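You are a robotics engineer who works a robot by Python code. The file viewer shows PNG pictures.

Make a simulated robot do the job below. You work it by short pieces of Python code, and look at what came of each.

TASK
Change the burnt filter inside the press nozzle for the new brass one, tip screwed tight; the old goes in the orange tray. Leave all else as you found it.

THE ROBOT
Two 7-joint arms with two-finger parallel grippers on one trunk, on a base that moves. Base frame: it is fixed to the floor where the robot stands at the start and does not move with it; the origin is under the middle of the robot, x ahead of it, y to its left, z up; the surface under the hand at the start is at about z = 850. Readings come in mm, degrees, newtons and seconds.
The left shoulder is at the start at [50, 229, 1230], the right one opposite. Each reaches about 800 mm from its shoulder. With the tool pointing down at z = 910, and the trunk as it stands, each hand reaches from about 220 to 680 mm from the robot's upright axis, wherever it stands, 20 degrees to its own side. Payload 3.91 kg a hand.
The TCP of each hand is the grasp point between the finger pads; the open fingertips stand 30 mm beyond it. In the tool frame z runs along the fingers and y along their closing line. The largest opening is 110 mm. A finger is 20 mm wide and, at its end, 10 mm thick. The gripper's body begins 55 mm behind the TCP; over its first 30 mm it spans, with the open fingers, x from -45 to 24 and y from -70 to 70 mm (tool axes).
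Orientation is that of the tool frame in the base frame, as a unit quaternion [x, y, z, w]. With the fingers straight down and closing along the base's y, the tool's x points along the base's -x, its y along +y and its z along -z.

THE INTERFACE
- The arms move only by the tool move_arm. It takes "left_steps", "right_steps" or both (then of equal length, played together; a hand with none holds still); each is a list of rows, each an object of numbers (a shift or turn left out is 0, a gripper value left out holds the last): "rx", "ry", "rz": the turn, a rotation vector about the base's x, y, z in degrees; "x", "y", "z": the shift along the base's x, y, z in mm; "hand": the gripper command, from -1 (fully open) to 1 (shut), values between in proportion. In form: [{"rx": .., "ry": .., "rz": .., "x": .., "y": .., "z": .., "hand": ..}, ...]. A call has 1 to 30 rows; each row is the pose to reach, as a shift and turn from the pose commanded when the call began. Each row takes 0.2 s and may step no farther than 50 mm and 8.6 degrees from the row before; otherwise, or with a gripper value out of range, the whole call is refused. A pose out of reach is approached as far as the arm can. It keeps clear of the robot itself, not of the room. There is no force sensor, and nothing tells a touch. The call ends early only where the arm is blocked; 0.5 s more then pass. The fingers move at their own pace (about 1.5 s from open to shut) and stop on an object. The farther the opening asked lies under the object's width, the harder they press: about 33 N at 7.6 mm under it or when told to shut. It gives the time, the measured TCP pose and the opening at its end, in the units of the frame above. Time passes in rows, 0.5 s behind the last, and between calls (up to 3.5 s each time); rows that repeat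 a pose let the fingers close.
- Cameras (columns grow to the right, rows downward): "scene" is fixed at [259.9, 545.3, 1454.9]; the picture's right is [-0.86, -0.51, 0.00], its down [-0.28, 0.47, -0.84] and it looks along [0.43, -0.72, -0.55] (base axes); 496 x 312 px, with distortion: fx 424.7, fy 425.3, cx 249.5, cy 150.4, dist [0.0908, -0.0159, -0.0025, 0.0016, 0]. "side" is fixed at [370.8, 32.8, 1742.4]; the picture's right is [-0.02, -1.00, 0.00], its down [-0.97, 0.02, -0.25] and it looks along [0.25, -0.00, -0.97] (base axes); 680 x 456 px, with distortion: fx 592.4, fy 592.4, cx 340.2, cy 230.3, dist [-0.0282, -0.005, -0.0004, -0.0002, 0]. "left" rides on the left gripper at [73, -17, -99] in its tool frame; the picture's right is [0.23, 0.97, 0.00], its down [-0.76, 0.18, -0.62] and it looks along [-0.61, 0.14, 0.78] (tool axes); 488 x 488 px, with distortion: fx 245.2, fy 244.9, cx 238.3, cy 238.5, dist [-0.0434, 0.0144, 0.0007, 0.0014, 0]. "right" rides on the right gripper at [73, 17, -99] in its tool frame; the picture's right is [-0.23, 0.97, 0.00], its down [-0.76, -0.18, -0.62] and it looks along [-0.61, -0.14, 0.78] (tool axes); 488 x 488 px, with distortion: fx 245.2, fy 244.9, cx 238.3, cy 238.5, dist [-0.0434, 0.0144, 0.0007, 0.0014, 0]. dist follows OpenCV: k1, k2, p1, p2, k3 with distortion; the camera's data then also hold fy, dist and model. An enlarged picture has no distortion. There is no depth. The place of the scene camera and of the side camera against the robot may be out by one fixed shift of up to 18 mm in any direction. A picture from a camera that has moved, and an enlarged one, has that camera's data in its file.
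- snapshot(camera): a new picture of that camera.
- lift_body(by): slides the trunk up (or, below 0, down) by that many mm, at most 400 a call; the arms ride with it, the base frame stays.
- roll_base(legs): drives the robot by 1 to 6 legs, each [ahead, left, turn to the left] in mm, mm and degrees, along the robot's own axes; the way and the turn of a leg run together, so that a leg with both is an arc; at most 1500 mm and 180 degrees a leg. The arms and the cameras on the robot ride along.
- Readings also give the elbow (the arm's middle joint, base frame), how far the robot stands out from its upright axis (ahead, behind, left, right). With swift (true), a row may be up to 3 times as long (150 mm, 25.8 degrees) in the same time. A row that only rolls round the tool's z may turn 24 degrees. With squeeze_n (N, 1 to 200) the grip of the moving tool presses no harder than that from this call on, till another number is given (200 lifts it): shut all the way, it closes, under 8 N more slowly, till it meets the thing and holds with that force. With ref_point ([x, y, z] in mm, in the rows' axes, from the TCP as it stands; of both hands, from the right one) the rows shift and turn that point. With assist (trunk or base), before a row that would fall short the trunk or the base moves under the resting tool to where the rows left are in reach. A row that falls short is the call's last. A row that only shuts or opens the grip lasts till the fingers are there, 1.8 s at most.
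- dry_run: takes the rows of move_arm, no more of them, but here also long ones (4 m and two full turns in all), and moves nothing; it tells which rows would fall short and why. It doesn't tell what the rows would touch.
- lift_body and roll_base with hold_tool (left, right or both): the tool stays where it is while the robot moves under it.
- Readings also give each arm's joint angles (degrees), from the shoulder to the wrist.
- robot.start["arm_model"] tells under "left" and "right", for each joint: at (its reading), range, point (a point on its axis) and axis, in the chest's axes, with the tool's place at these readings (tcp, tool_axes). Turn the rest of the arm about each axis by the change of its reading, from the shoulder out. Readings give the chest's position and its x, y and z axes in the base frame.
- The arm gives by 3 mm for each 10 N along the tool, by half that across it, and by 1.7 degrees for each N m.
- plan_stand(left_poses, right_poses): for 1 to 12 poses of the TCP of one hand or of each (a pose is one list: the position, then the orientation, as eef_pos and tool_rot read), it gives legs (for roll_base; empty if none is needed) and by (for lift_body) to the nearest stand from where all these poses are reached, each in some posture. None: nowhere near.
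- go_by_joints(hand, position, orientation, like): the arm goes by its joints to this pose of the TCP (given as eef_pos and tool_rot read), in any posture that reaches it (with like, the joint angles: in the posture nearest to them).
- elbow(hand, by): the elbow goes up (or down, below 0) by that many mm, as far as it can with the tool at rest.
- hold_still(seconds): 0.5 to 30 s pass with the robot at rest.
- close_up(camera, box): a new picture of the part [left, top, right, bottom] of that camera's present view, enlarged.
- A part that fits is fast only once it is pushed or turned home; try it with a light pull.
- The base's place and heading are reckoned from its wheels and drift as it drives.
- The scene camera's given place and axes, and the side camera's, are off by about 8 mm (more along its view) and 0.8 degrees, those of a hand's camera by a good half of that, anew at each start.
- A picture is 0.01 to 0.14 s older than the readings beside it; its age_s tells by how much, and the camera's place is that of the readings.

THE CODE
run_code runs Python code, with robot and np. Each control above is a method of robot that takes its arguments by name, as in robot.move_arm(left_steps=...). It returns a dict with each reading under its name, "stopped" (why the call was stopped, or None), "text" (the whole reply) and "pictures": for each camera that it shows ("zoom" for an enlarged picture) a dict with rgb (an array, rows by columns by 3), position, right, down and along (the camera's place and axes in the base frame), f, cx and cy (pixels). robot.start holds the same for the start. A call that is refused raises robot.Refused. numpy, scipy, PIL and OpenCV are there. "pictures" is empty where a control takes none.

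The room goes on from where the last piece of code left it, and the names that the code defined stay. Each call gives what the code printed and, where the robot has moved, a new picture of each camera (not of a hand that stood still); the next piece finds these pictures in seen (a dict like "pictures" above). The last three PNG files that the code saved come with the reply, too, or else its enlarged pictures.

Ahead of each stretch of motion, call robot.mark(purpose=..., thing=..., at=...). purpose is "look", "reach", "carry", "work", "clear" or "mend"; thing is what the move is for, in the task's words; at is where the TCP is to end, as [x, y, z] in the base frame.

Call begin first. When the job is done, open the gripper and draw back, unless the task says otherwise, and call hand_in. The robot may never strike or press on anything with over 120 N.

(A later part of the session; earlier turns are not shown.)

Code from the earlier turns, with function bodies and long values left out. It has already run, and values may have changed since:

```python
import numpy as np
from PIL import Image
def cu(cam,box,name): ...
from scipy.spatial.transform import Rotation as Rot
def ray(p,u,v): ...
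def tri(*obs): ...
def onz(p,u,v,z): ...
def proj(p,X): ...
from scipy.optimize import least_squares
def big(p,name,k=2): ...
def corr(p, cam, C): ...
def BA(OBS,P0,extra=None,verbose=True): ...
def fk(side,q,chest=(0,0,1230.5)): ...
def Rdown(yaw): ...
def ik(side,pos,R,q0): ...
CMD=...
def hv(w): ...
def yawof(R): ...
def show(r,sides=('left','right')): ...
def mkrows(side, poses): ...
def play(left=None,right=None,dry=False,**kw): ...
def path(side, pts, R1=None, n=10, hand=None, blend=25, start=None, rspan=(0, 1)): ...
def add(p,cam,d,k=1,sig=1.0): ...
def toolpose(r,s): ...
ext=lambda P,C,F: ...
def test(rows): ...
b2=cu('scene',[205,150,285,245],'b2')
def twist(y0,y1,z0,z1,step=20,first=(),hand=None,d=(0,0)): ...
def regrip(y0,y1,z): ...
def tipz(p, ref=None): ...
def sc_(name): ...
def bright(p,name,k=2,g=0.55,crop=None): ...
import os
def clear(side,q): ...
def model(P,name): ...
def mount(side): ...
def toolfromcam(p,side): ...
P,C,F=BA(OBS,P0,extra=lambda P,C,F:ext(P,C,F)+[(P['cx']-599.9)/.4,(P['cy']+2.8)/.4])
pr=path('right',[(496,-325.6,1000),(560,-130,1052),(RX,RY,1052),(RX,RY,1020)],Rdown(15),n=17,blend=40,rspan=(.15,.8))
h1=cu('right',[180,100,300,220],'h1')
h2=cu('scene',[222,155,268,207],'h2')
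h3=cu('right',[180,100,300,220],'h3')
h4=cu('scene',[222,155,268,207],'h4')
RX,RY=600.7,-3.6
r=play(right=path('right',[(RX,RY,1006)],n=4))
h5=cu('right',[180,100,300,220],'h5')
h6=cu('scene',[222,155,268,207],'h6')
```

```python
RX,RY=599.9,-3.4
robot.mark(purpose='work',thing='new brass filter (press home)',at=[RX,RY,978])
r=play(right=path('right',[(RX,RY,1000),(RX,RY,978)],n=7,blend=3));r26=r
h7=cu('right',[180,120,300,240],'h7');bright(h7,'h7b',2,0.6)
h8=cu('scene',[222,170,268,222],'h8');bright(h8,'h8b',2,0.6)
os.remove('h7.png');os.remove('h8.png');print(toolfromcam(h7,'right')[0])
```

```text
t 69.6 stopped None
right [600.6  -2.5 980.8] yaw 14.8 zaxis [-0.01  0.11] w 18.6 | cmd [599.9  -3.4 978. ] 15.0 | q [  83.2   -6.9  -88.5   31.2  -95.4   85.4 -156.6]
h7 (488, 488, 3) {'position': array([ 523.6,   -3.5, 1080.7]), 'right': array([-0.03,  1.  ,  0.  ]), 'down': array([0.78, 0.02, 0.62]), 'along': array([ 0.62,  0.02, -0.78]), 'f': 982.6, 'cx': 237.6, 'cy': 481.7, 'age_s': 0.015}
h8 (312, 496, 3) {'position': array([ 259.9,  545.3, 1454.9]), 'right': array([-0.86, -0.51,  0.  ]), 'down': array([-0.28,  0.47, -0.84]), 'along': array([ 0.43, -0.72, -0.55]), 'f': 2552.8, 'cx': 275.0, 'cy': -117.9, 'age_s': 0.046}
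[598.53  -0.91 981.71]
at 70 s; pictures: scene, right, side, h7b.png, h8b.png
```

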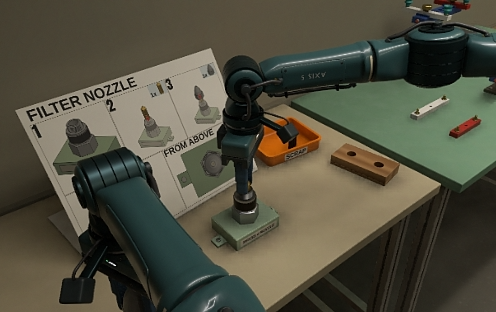

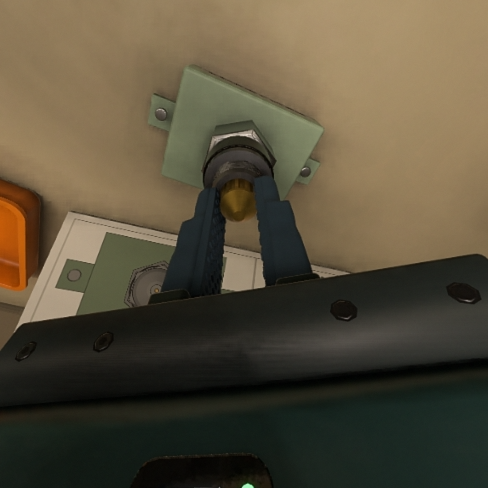

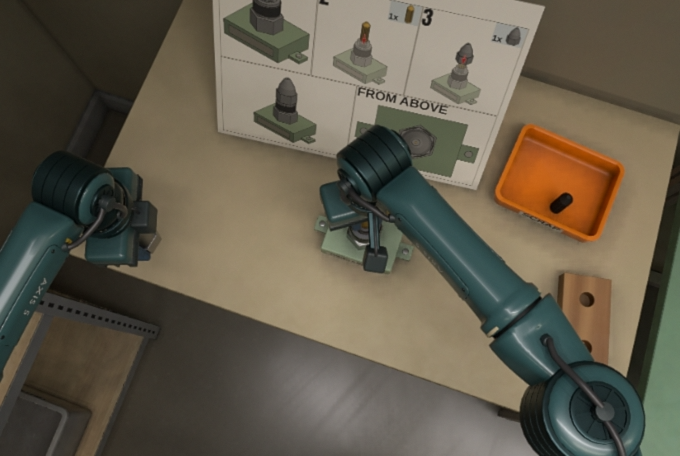

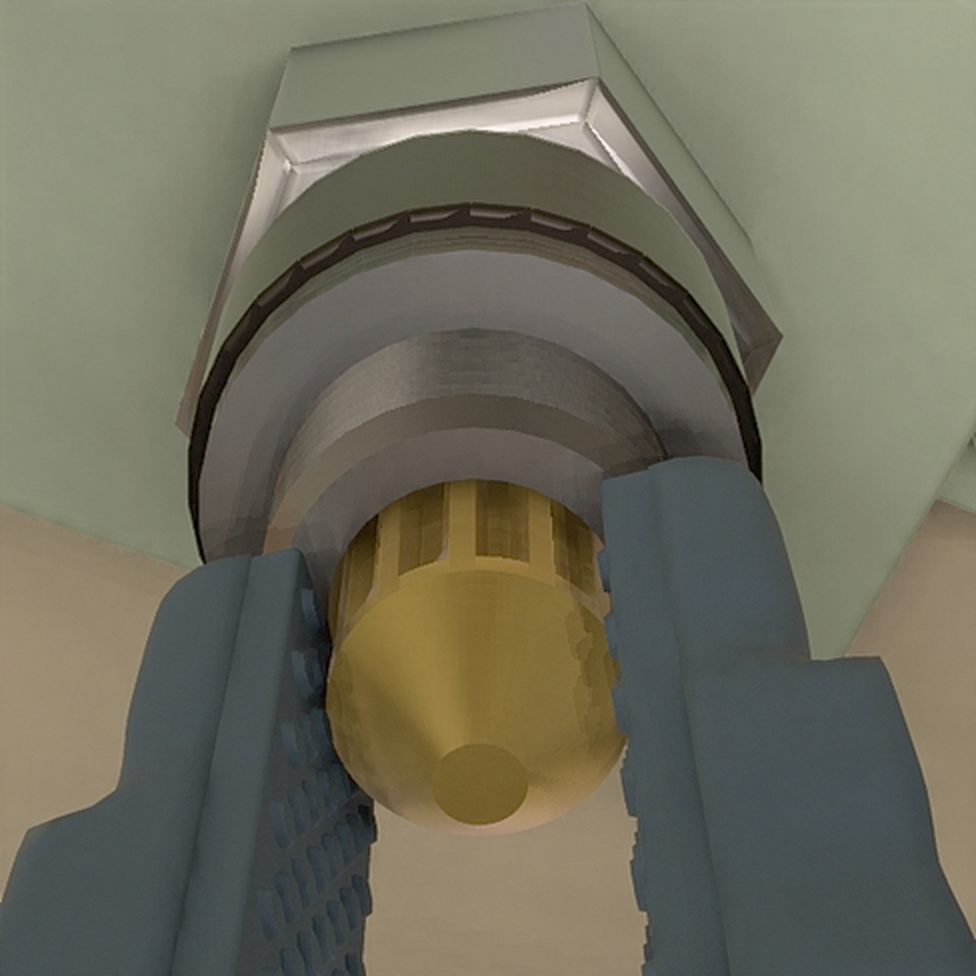

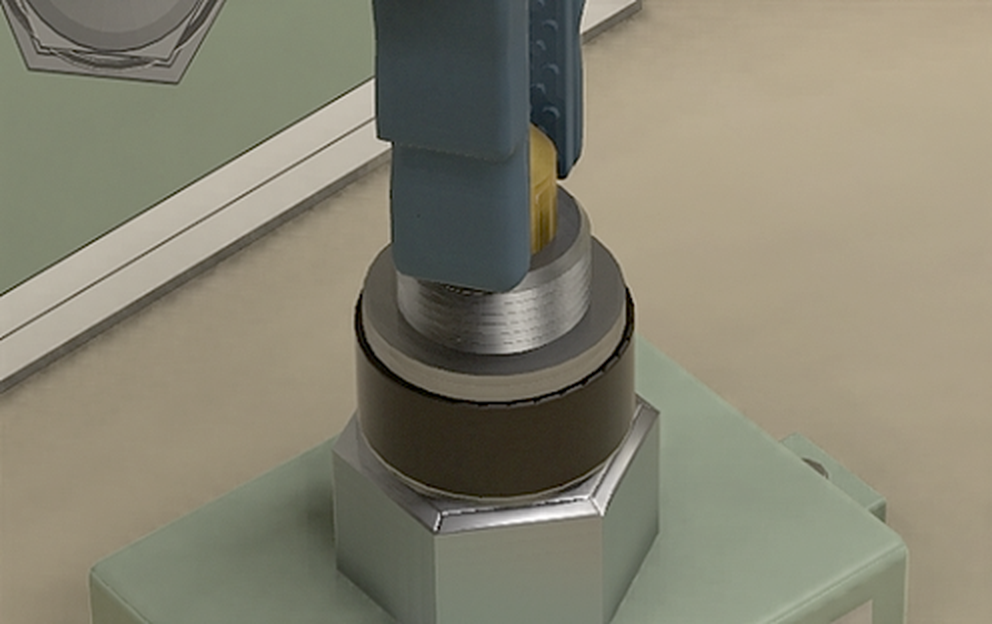

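```python
NX,NY=599.7,-2.8
robot.mark(purpose='clear',thing='new brass filter (let go)',at=[RX,RY,978])
r=play(right=[(CMD['right']['p'],CMD['right']['R'],hv(44))])
pr=path('right',[(RX,RY,1050),(430,-200,1110)],Rdown(0),n=12,blend=35,rspan=(.2,1))
pl=path('left',[(595,110,1048),(NX,NY,1048),(NX,NY,1012)],Rdown(309),n=16,blend=60,rspan=(0.1,.9))
pr+= [pr[-1]]*4
print([round(np.linalg.norm(a[0]-b[0])) for a,b in zip(pl,pr)])
print(robot.dry_run(left_steps=mkrows('left',pl),right_steps=mkrows('right',pr))['text'])
```

```text
t 70.4 stopped None
right [600.3  -1.3 978.4] yaw 14.8 zaxis [-0.01  0.11] w 44.2 | cmd [599.9  -3.4 978. ] 15.0 | q [  83.    -6.9  -88.5   31.2  -95.5   85.2 -156.6]
[299, 288, 276, 274, 276, 279, 285, 292, 302, 308, 304, 290, 272, 273, 276, 278]
every row is in reach
at 70 s; pictures: scene, right, side
```

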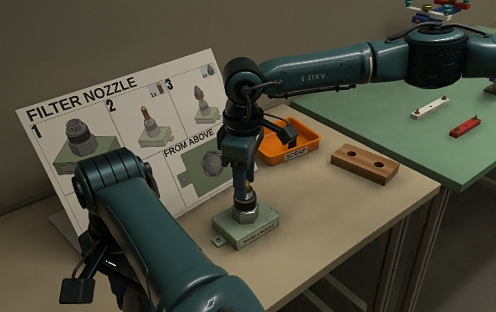

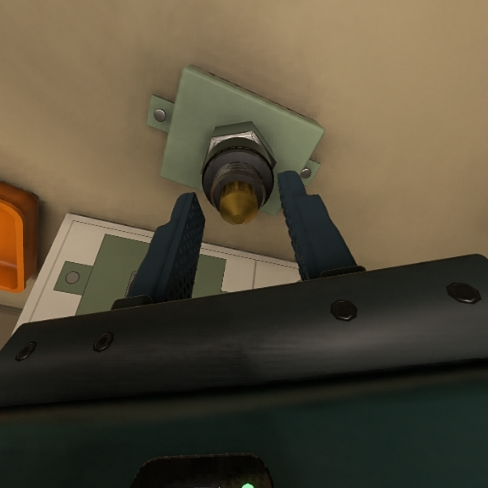

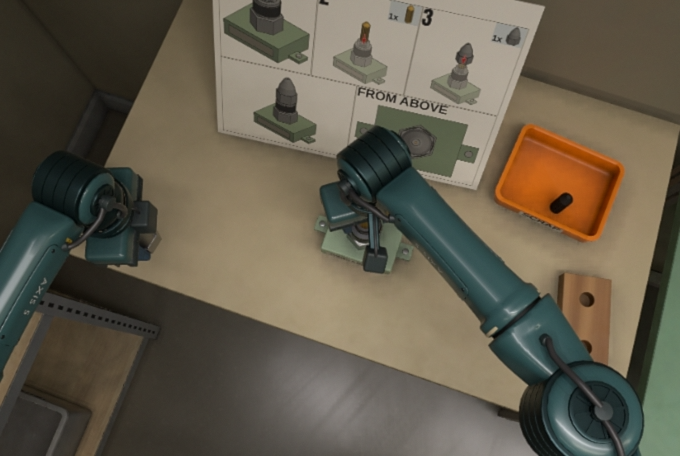

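```python
robot.mark(purpose='carry',thing='nozzle tip',at=[NX,NY,1012])
r=play(left=pl,right=pr);r27=r
i1=cu('left',[150,70,330,300],'i1');bright(i1,'i1b',2,0.6)
i2=cu('scene',[215,160,275,222],'i2');bright(i2,'i2b',2,0.6)
os.remove('i1.png');os.remove('i2.png');print(toolfromcam(i1,'left')[0])
sc=corr(i2,'scene',C)
for z in (948,970,977,1003): print(z,proj(sc,[599.8,-2.7,z])*2+.5)
```

```text
t 74.0 stopped None
left [ 600.1   -3.4 1011.7] yaw -50.8 zaxis [-0.15 -0.05] w 39.2 | cmd [ 599.7   -2.8 1012. ] -51.0 | q [  84.8   -7.3  -81.2   32.1 -100.7   90.6  168. ]
right [ 428.2 -199.2 1110.3] yaw -0.1 zaxis [-0.23  0.23] w 44.2 | cmd [ 430. -200. 1110.] -0.0 | q [  94.6   48.6  -82.1  108.8  -83.1   99.7 -119. ]
i1 (488, 488, 3) {'position': array([ 541.4,   42.5, 1110.6]), 'right': array([ 0.61,  0.79, -0.  ]), 'down': array([ 0.62, -0.48,  0.62]), 'along': array([ 0.49, -0.38, -0.78]), 'f': 509.4, 'cx': 240.9, 'cy': 359.0, 'age_s': 0.019}
i2 (312, 496, 3) {'position': array([ 259.9,  545.3, 1454.9]), 'right': array([-0.86, -0.51,  0.  ]), 'down': array([-0.28,  0.47, -0.84]), 'along': array([ 0.43, -0.72, -0.55]), 'f': 2139.8, 'cx': 270.6, 'cy': -48.4, 'age_s': 0.022}
[ 600.6    -3.39 1011.56]
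948 [494.08 286.88]
970 [492.75 193.71]
977 [492.32 163.47]
1003 [490.67  48.48]
at 74 s; pictures: scene, right, left, side, i1b.png, i2b.png
```

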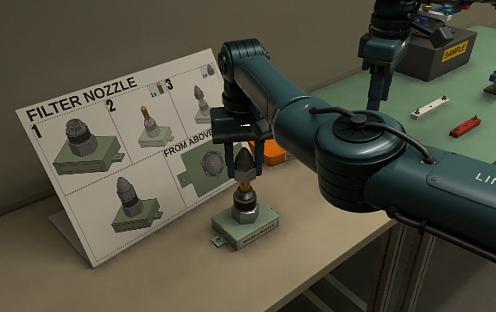

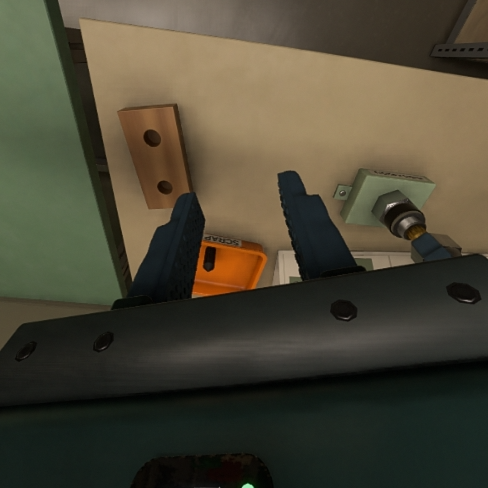

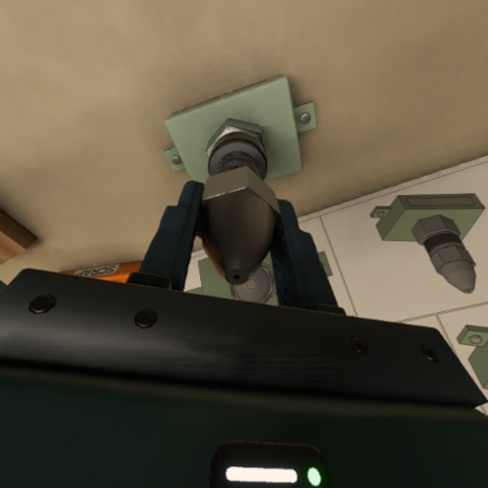

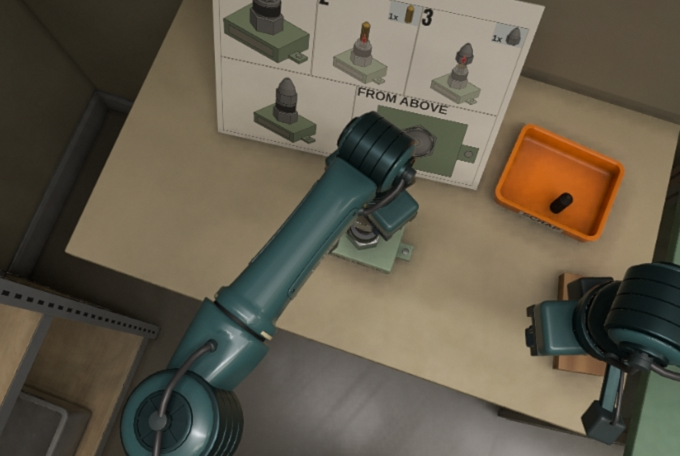

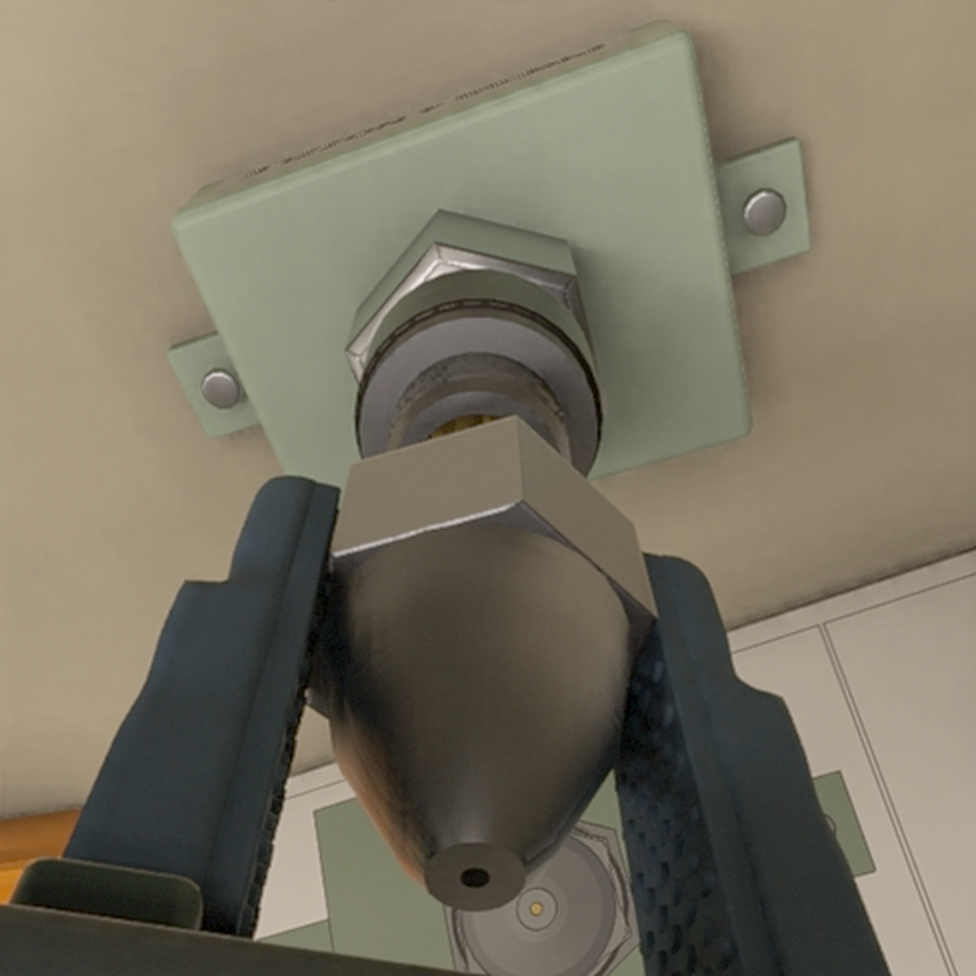

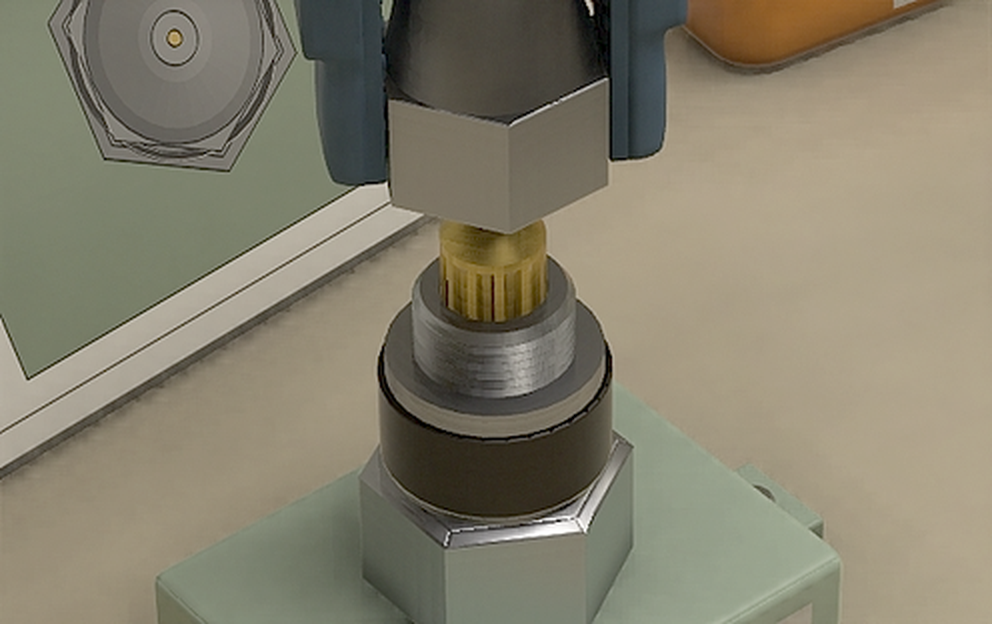

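```python
obs={(129,'t'):(510,123),(129,'b'):(510,233),(69,'t'):(390,99),(69,'b'):(391,204),(189,'t'):(610,77),(189,'b'):(608,183)}
def res(x):
    r=[]
    for (a,k),uv in obs.items():
        X=[599.8+x[0]*-0.8585+22.6*np.cos(np.radians(a+x[2])),-2.7+x[0]*-0.5128+22.6*np.sin(np.radians(a+x[2])),x[1]+(23.9 if k=='t' else 0)]
        r+=list(proj(sc,X)*2+.5-uv)
    return r
s=least_squares(res,[0,980,0]);print('scene: right offset, z, yaw',s.x,np.round(s.fun,1))
# left camera: pose against the nozzle base, then where the held tip is in the world
def pnp(p,pts,k):
    q=corr(p,'left',C)
    def mk(x):
        R=Rot.from_rotvec(np.radians(x[3:]));z=dict(q);z['position']=q['position']+x[:3]
        for n in('right','down','along'): z[n]=R.apply(q[n])
        return z
    f=lambda x:np.r_[np.ravel([proj(mk(x),model(P,n))-((np.array(uv)+.5)/k-.5) for n,uv in pts.items()]),x[:3]/1.5,x[3:]/.15]
    s=least_squares(f,np.zeros(6));return mk(s.x),s
z,s=pnp(i1,{'sL':(764,212),'sR':(220,388),'l2':(570,241),'l3':(440,210),'l4':(358,306),'tNL':(799,139),'tFL':(810,249),'tNR':(167,350),'tFR':(211,438)},2)
print(s.x,np.round(s.fun,1))
print('hex corner',onz(z,517/2,414/2,978.8),'expected',[599.8+22.6*np.cos(np.radians(129)),-2.7+22.6*np.sin(np.radians(129))])
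print('hole',onz(z,474/2,877/2,978.8+59.6))
```

```text
scene: right offset, z, yaw [ -0.04 978.47   0.72] [-1.   1.5  0.2 -1.4  1.1 -1.1  3.3  0.4 -2.6  0.1 -1.   0.4]
[-0.5   0.    0.23 -0.05 -0.01  0.2 ] [ 0.4  0.1  0.8  0.8 -1.8 -0.7  0.4 -1.   0.4  0.4 -0.1 -0.1  0.2 -0.5
  0.1  1.1 -0.2  0.2 -0.3  0.   0.2 -0.3 -0.   1.3]
hex corner [585.31  14.66 978.8 ] expected [np.float64(585.5773591622736), np.float64(14.863498728927546)]
hole [ 599.87   -3.16 1038.4 ]
at 74 s; pictures: none, as the robot has not moved
```

```python
robot.mark(purpose='carry',thing='nozzle tip (onto the thread)',at=[NX,NY,974.5])
r=play(left=path('left',[(NX,NY,974.5)],n=9));r28=r
j1=sc_('j1');print(tipz(j1))
j2=cu('left',[150,120,330,300],'j2')
```

```text
t 76.1 stopped None
left [600.1  -2.1 976.3] yaw -50.8 zaxis [-0.15 -0.05] w 39.2 | cmd [599.7  -2.8 974.5] -51.0 | q [  81.7   -8.7  -82.4   28.7 -101.6   87.2  166.3]
(7.89, 0.0, 0.98)
j2 (488, 488, 3) {'position': array([ 541.2,   43.3, 1074.8]), 'right': array([ 0.61,  0.79, -0.  ]), 'down': array([ 0.62, -0.48,  0.62]), 'along': array([ 0.49, -0.38, -0.78]), 'f': 654.9, 'cx': 239.9, 'cy': 322.2, 'age_s': 0.04}
at 76 s; pictures: scene, left, side, j1.png, j2.png
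```

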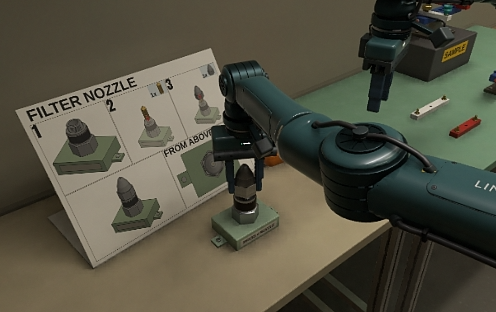

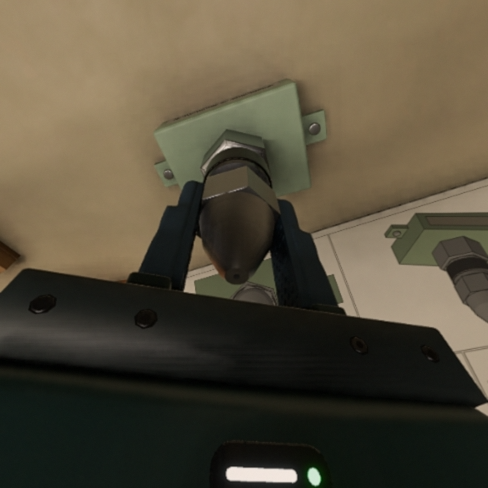

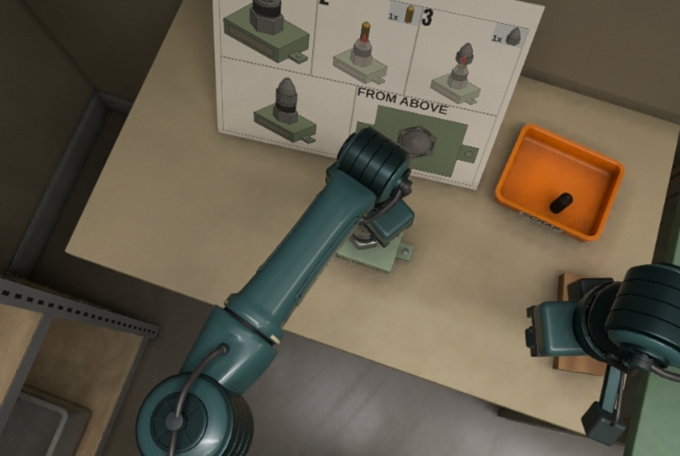

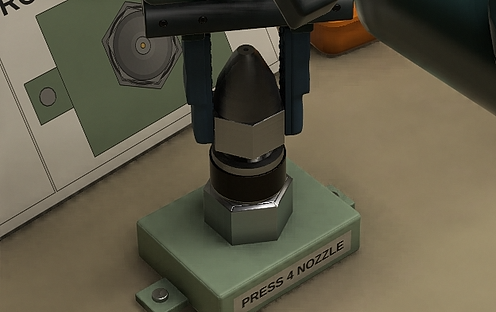

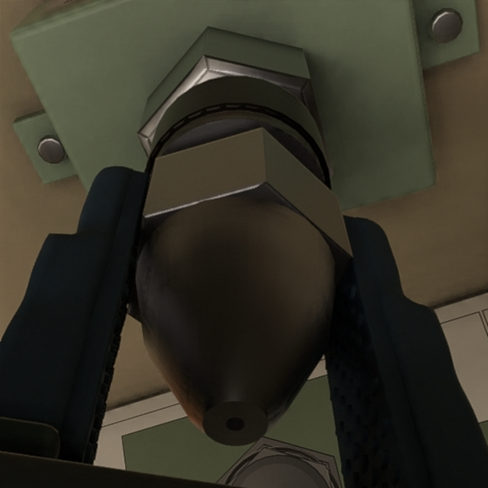

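```python
NX,NY=599.8,-2.8
robot.mark(purpose='work',thing='nozzle tip (screw on)',at=[NX,NY,972.7])
r=play(left=twist(309,-20,974.5,972.7,first=(4,8,14),step=21));r29=r
j3=sc_('j3');print(tipz(j3))
j4=cu('left',[150,120,330,300],'j4')
```

```text
t 80.0 stopped None
left [599.6  -2.1 975. ] yaw -20.1 zaxis [-0.11  0.02] w 39.2 | cmd [599.8  -2.8 972.7] -20.0 | q [  83.5   -8.4  -89.7   29.   -94.1   85.  -162.5]
(6.19, 0.0, 0.96)
j4 (488, 488, 3) {'position': array([ 526.9,    6.7, 1074.3]), 'right': array([ 0.12,  0.99, -0.  ]), 'down': array([ 0.78, -0.09,  0.62]), 'along': array([ 0.62, -0.08, -0.78]), 'f': 654.9, 'cx': 239.9, 'cy': 322.2, 'age_s': 0.033}
at 80 s; pictures: scene, left, side, j3.png, j4.png
```

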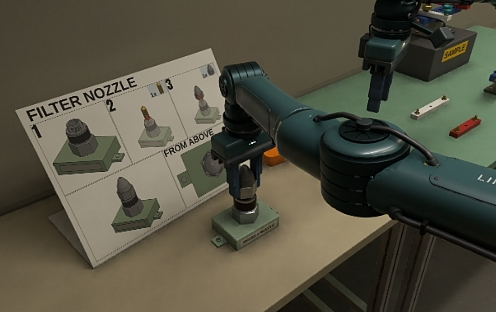

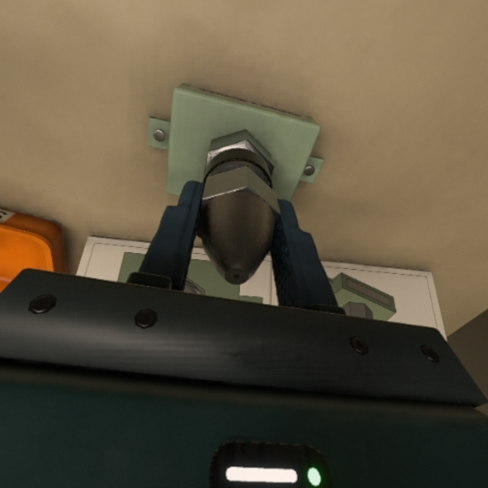

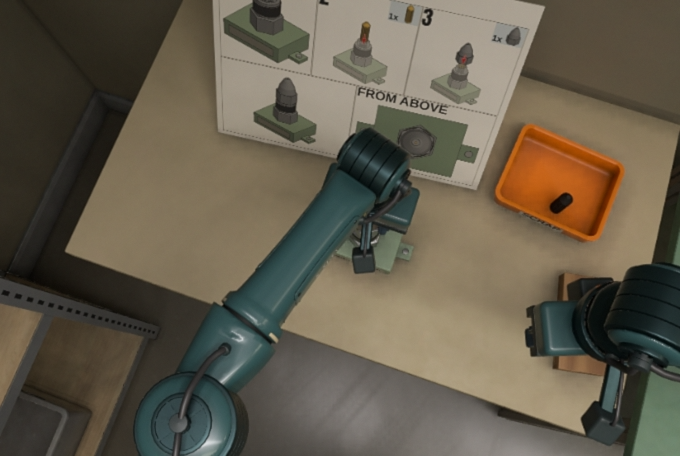

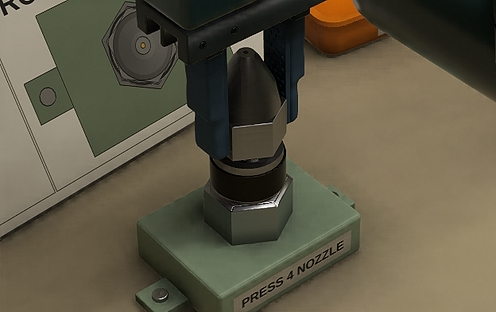

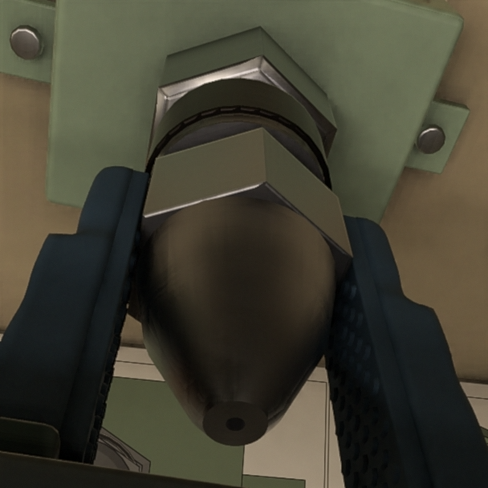

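```python
h=6.17
for k in range(2):
    z=968.3+h
    robot.mark(purpose='work',thing='nozzle tip (new grip to screw further)',at=[NX,NY,z])
    r=play(left=regrip(-20,280,z))
    assert r['stopped'] is None and 38<r['left_width']<40.5
    robot.mark(purpose='work',thing='nozzle tip (screw on)',at=[NX,NY,z-2.2])
    r=play(left=twist(280,-20,z,z-2.2,first=(8,),step=21))
    j=sc_('j5_%d'%k);t=tipz(j);h-=1.667;print(t,h)
    assert r['stopped'] is None and abs(t[0]-h)<.5
r30=r
j6=cu('left',[150,120,330,300],'j6')
```

```text
t 84.9 stopped None
left [599.5  -2.5 975.1] yaw -79.9 zaxis [ 0.41 -0.04] w 39.2 | cmd [599.8   -2.8  974.47] -80.0 | q [ 83.   -7.8 -87.9  30.5 -96.4  85.3 138.6]
t 88.4 stopped None
left [599.1  -2.8 974. ] yaw -19.9 zaxis [0.15 0.21] w 39.2 | cmd [599.8   -2.8  972.27] -20.0 | q [  83.8   -8.6  -91.7   28.8  -92.5   84.4 -162.2]
(4.49, 0.0, 0.97) 4.503
t 93.1 stopped None
left [600.1  -3.8 973.7] yaw -79.9 zaxis [0.23 0.1 ] w 39.2 | cmd [599.8  -2.8 972.8] -80.0 | q [ 81.9  -8.4 -85.2  29.5 -99.3  85.8 138. ]
t 96.6 stopped None
left [600.1  -2.5 971.2] yaw -20.3 zaxis [0.06 0.34] w 39.2 | cmd [599.8  -2.8 970.6] -20.0 | q [  83.2   -9.1  -90.7   27.9  -93.8   84.4 -163.1]
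(2.79, 0.0, 0.97) 2.8360000000000003
j6 (488, 488, 3) {'position': array([ 527.1,    4.9, 1070. ]), 'right': array([0.12, 0.99, 0.  ]), 'down': array([ 0.78, -0.1 ,  0.62]), 'along': array([ 0.62, -0.07, -0.78]), 'f': 654.9, 'cx': 239.9, 'cy': 322.2, 'age_s': 0.02}
at 97 s; pictures: scene, left, side, j5_0.png, j5_1.png, j6.png
```

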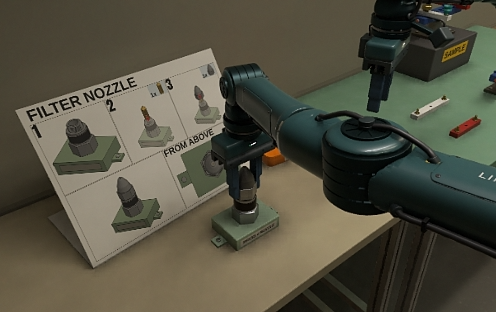

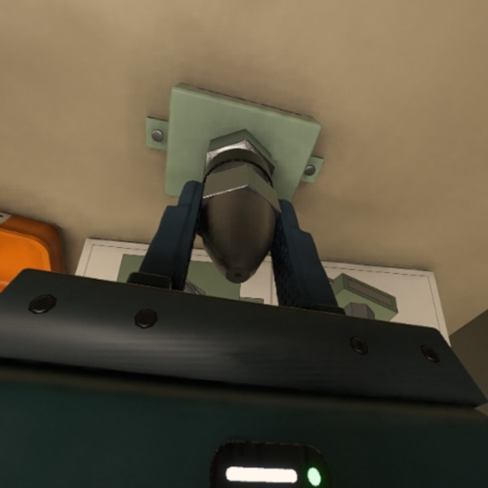

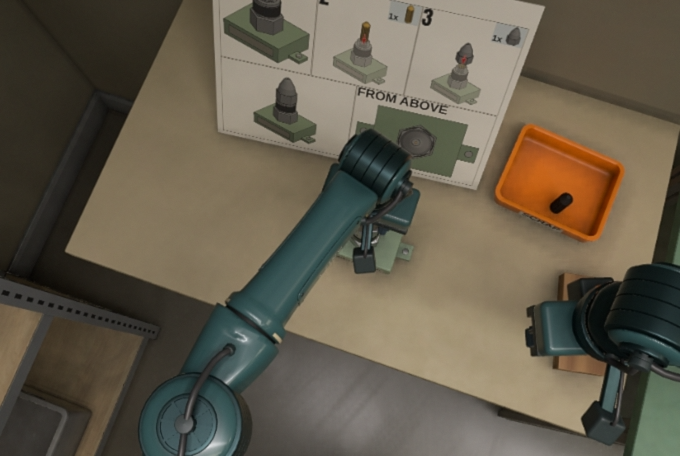

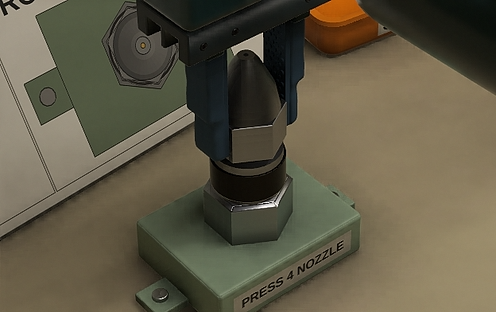

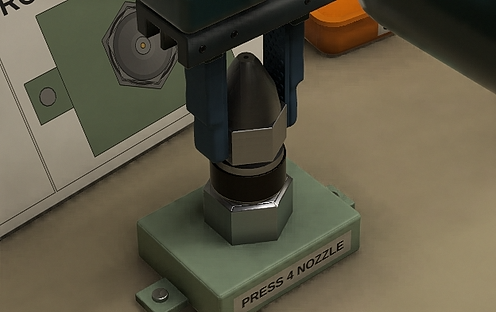

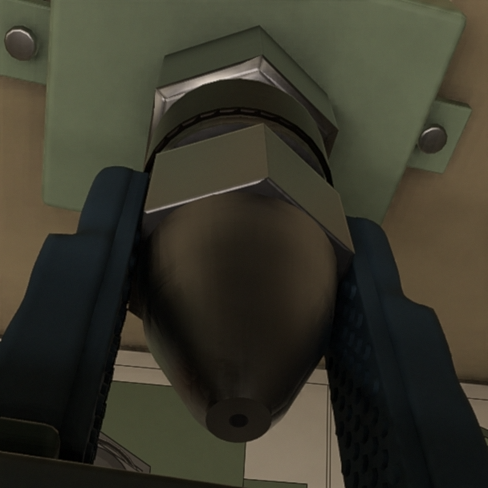

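```python
NX,NY=599.5,-2.8
z=967.5+h
robot.mark(purpose='work',thing='nozzle tip (new grip to screw further)',at=[NX,NY,z])
r=play(left=regrip(-20,280,z))
assert r['stopped'] is None and 38<r['left_width']<40.5
robot.mark(purpose='work',thing='nozzle tip (screw on)',at=[NX,NY,z-2.0])
r=play(left=twist(280,-20,z,z-2.0,first=(8,),step=21))
j=sc_('j7');t=tipz(j);h-=1.667;print(t,h)
assert r['stopped'] is None and abs(t[0]-h)<.5 and abs(yawof(Rot.from_quat(r['left_tool_rot']))+20)<1
z=967.5+h
robot.mark(purpose='work',thing='nozzle tip (new grip to tighten)',at=[NX,NY,z])
r=play(left=regrip(-20,280,z))
assert r['stopped'] is None and 38<r['left_width']<40.5
j8=cu('left',[150,120,330,300],'j8')
robot.mark(purpose='work',thing='nozzle tip (tighten)',at=[NX,NY,z-1.2])
r=play(left=twist(280,100,z,z-1.2,first=(8,),step=19));r31=r
j9=sc_('j9');print(tipz(j9))
j10=cu('left',[150,120,330,300],'j10')
```

```text
t 101.3 stopped None
left [600.4  -2.3 970.7] yaw -80.0 zaxis [0. 0.] w 39.2 | cmd [599.5   -2.8  970.34] -80.0 | q [  80.8   -8.6  -83.2   28.9 -101.6   85.9  137.4]
t 104.8 stopped None
left [599.3  -3.4 969.1] yaw -20.1 zaxis [-0.09  0.13] w 39.2 | cmd [599.5   -2.8  968.34] -20.0 | q [  82.4   -8.7  -90.    28.4  -94.7   84.  -162.8]
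(1.09, 0.0, 0.97) 1.1690000000000003
t 109.5 stopped None
left [600.1  -2.1 967.3] yaw -79.9 zaxis [0.16 0.01] w 39.2 | cmd [599.5   -2.8  968.67] -80.0 | q [  80.6   -9.1  -83.4   28.  -101.6   85.5  137.1]
j8 (488, 488, 3) {'position': array([ 571.3,   65.7, 1065.9]), 'right': array([0.92, 0.4 , 0.  ]), 'down': array([ 0.31, -0.72,  0.62]), 'along': array([ 0.25, -0.57, -0.78]), 'f': 654.9, 'cx': 239.9, 'cy': 322.2, 'age_s': 0.032}
t 112.1 stopped None
left [600.1  -1.8 966.7] yaw 99.8 zaxis [-0.09  0.07] w 39.2 | cmd [599.5   -2.8  967.47] 100.0 | q [ 81.6  -9.  -87.9  27.7 -96.8  84.3 -43.3]
(-5.71, -4.66, 0.59)
j10 (488, 488, 3) {'position': array([ 631.1,  -70.6, 1064.4]), 'right': array([-0.92, -0.39,  0.  ]), 'down': array([-0.3 ,  0.72,  0.62]), 'along': array([-0.25,  0.57, -0.78]), 'f': 654.9, 'cx': 239.9, 'cy': 322.2, 'age_s': 0.038}
at 112 s; pictures: scene, left, side, j8.png, j9.png, j10.png
```

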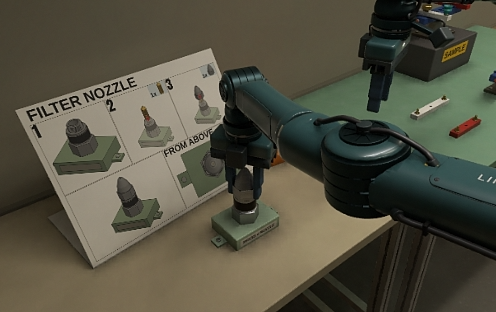

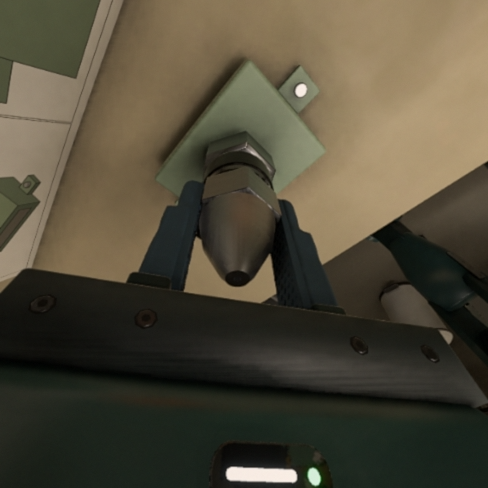

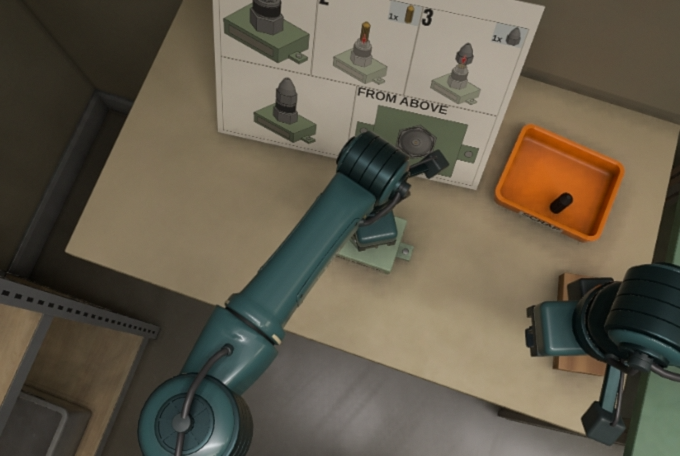

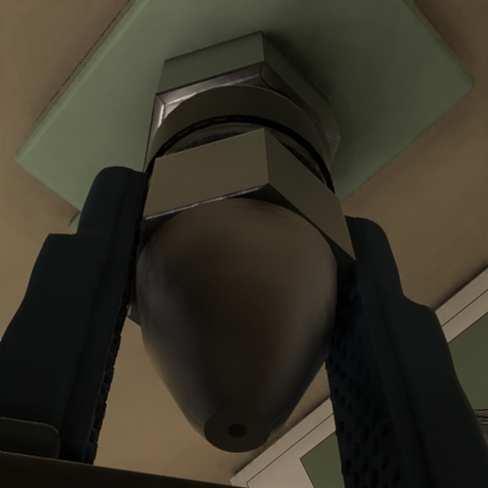

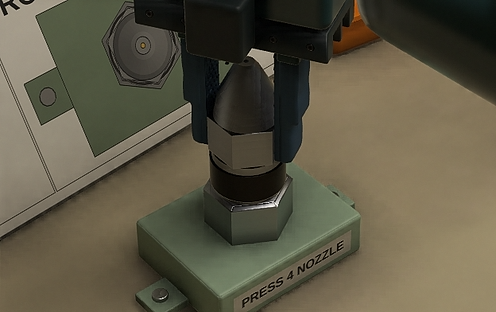

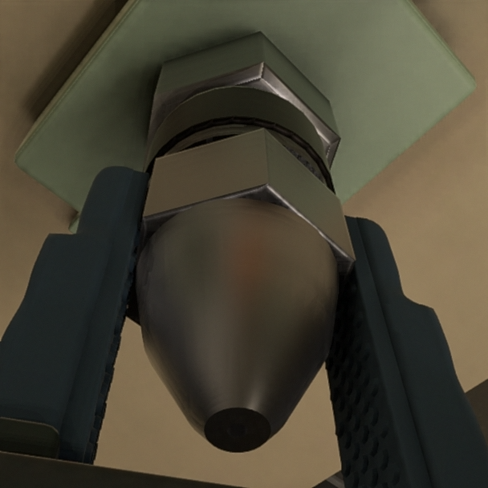

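```python
z=967.3
robot.mark(purpose='work',thing='nozzle tip (tighten)',at=[NX,NY,z])
r=play(left=twist(100,66,967.47,z,step=6));r32=r
j11=cu('left',[150,120,330,300],'j11')
j12=sc_('j12')
```

```text
t 113.7 stopped None
left [600.4  -2.  966.5] yaw 67.6 zaxis [-0.16  0.03] w 39.5 | cmd [599.5  -2.8 967.3] 66.0 | q [ 81.8  -9.1 -88.6  27.5 -96.1  84.2 -75.5]
j11 (488, 488, 3) {'position': array([ 589.5,  -76.6, 1064.9]), 'right': array([-0.99,  0.16,  0.  ]), 'down': array([0.13, 0.77, 0.62]), 'along': array([ 0.1 ,  0.62, -0.78]), 'f': 654.9, 'cx': 239.9, 'cy': 322.2, 'age_s': 0.025}
at 114 s; pictures: scene, left, side, j11.png, j12.png
```

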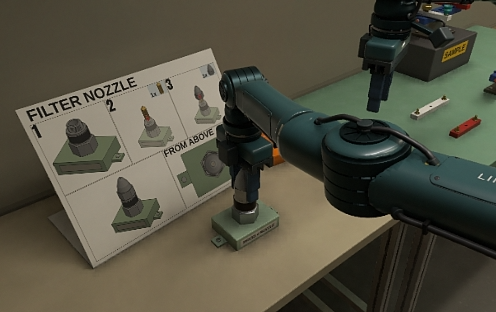

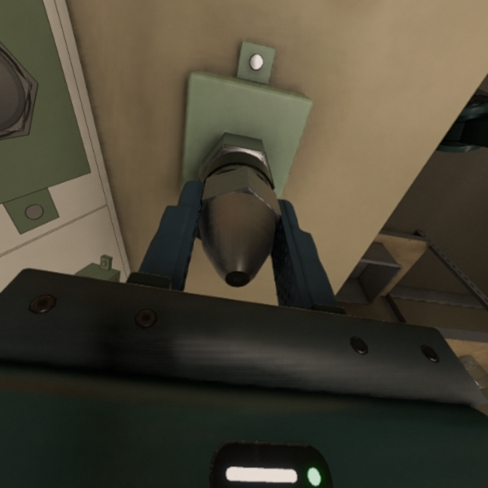

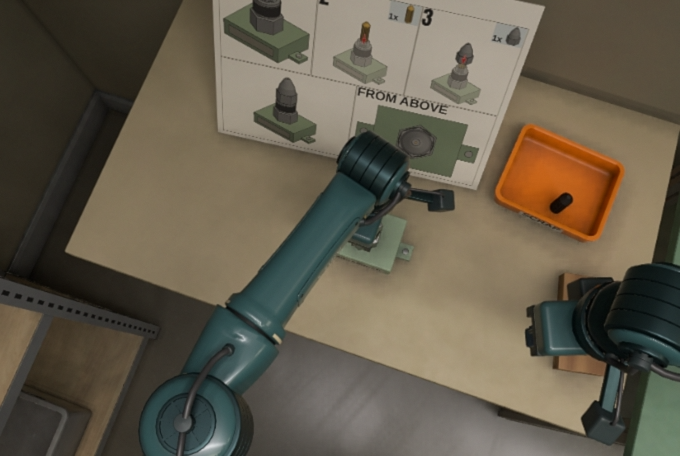

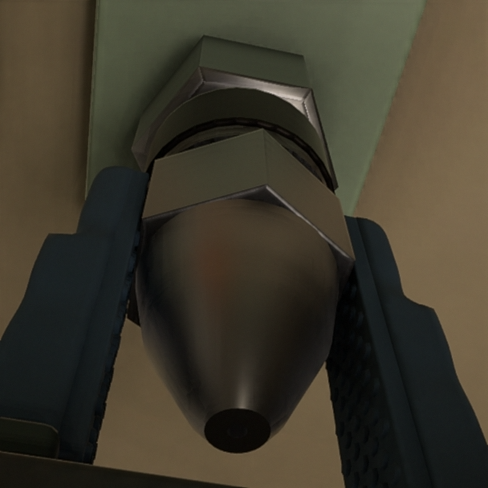

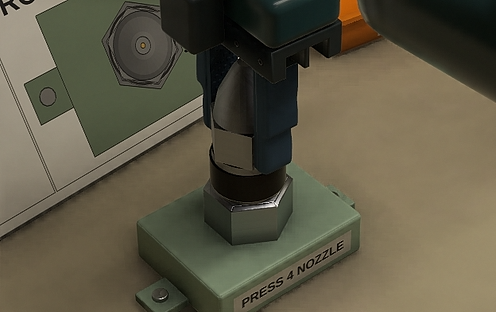

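```python
robot.mark(purpose='work',thing='nozzle tip (snug tight)',at=[NX,NY,z])
r=play(left=twist(66,60,z,z,step=2));r33=r
j13=cu('left',[150,120,330,300],'j13')
j14=sc_('j14')
W=Image.new('RGB',(2*480,600))
for i,p in enumerate((j12,j14)):
    W.paste(Image.fromarray((255*(p['rgb']/255.)**.6).astype(np.uint8)).crop((205,100,285,200)).resize((480,600),Image.LANCZOS),(i*480,0))
W.save('cmp.png');os.remove('j14.png')
```

```text
t 114.5 stopped None
left [599.2  -3.  966.6] yaw 62.2 zaxis [0.1  0.06] w 41.4 | cmd [599.5  -2.8 967.3] 60.0 | q [ 81.8  -9.  -88.7  27.8 -96.1  84.1 -80.7]
j13 (488, 488, 3) {'position': array([ 580.8,  -75.3, 1065.2]), 'right': array([-0.97,  0.25,  0.  ]), 'down': array([0.2 , 0.76, 0.62]), 'along': array([ 0.16,  0.6 , -0.78]), 'f': 654.9, 'cx': 239.9, 'cy': 322.2, 'age_s': 0.027}
at 114 s; pictures: scene, left, side, j13.png, cmp.png
```

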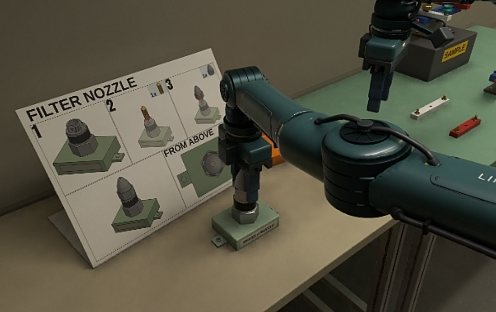

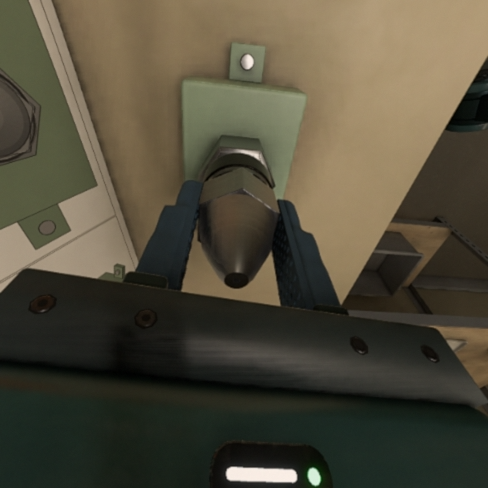

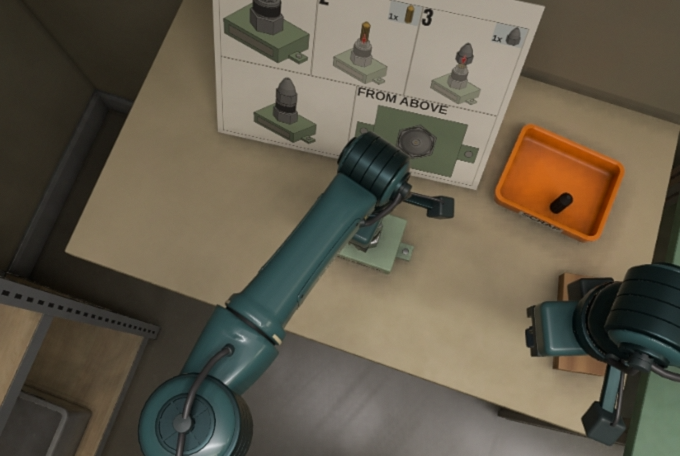

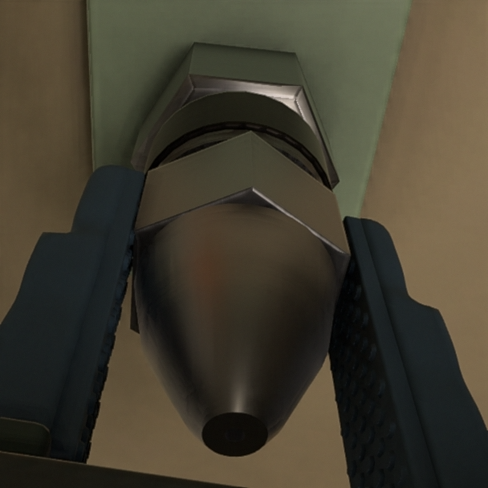

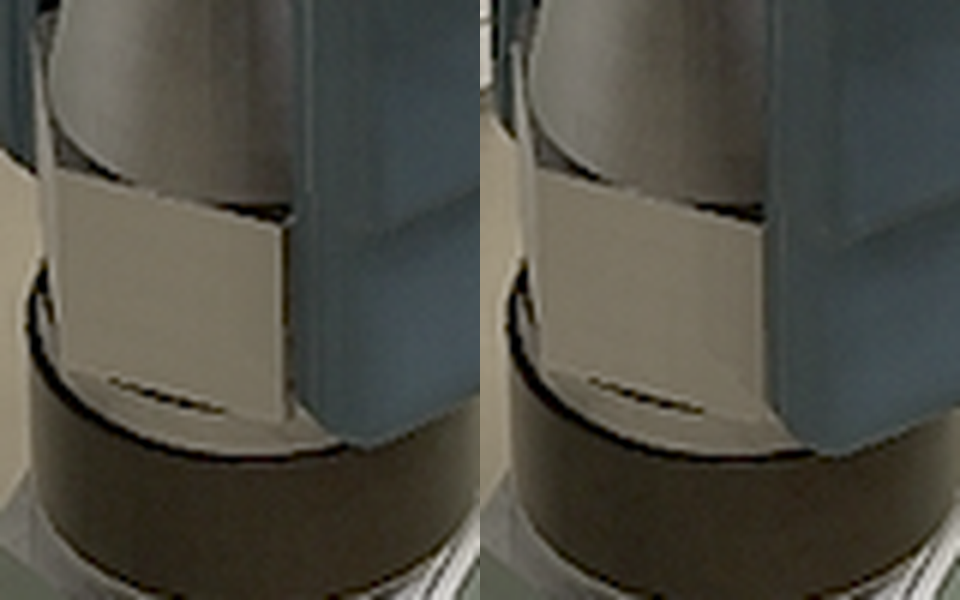

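```python
robot.mark(purpose='clear',thing='nozzle tip (let go and draw back)',at=[385,155,1115])
ps=[(CMD['left']['p'],CMD['left']['R'],hv(66))]+path('left',[(NX,NY,1075),(385,155,1115)],Rdown(20),n=14,blend=35,rspan=(.25,1),hand=None)
ps=[(p,R,(-1.0 if i>4 else hh)) for i,(p,R,hh) in enumerate(ps)]
play(left=ps,dry=True)
r=play(left=ps);r34=r
k1=sc_('k1');print(tipz(k1),tipz(b2))
k2=cu('side',[300,110,640,390],'k2')
k3=cu('scene',[222,160,268,222],'k3');bright(k3,'k3b',2,0.6);os.remove('k3.png')
```

```text
every row is in reach
t 118.3 stopped None
left [ 385.6  155.7 1115.2] yaw 20.1 zaxis [-0.11 -0.02] w 109.8 | cmd [ 385.  155. 1115.] 20.0 | q [ 91.   44.  -76.6 117.1 -82.7 102.3 -86. ]
(0.07, 0.14, 0.94) (-0.1, 0.0, 0.96)
k2 (455, 680, 3) {'position': array([ 370.8,   32.8, 1742.4]), 'right': array([-0.02, -1.  ,  0.  ]), 'down': array([-0.97,  0.02, -0.25]), 'along': array([ 0.25, -0.  , -0.97]), 'f': 954.2, 'cx': 128.3, 'cy': 195.3, 'age_s': 0.02}
k3 (312, 496, 3) {'position': array([ 259.9,  545.3, 1454.9]), 'right': array([-0.86, -0.51,  0.  ]), 'down': array([-0.28,  0.47, -0.84]), 'along': array([ 0.43, -0.72, -0.55]), 'f': 2139.8, 'cx': 270.6, 'cy': -48.4, 'age_s': 0.022}
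at 118 s; pictures: scene, left, side, k1.png, k2.png, k3b.png
```

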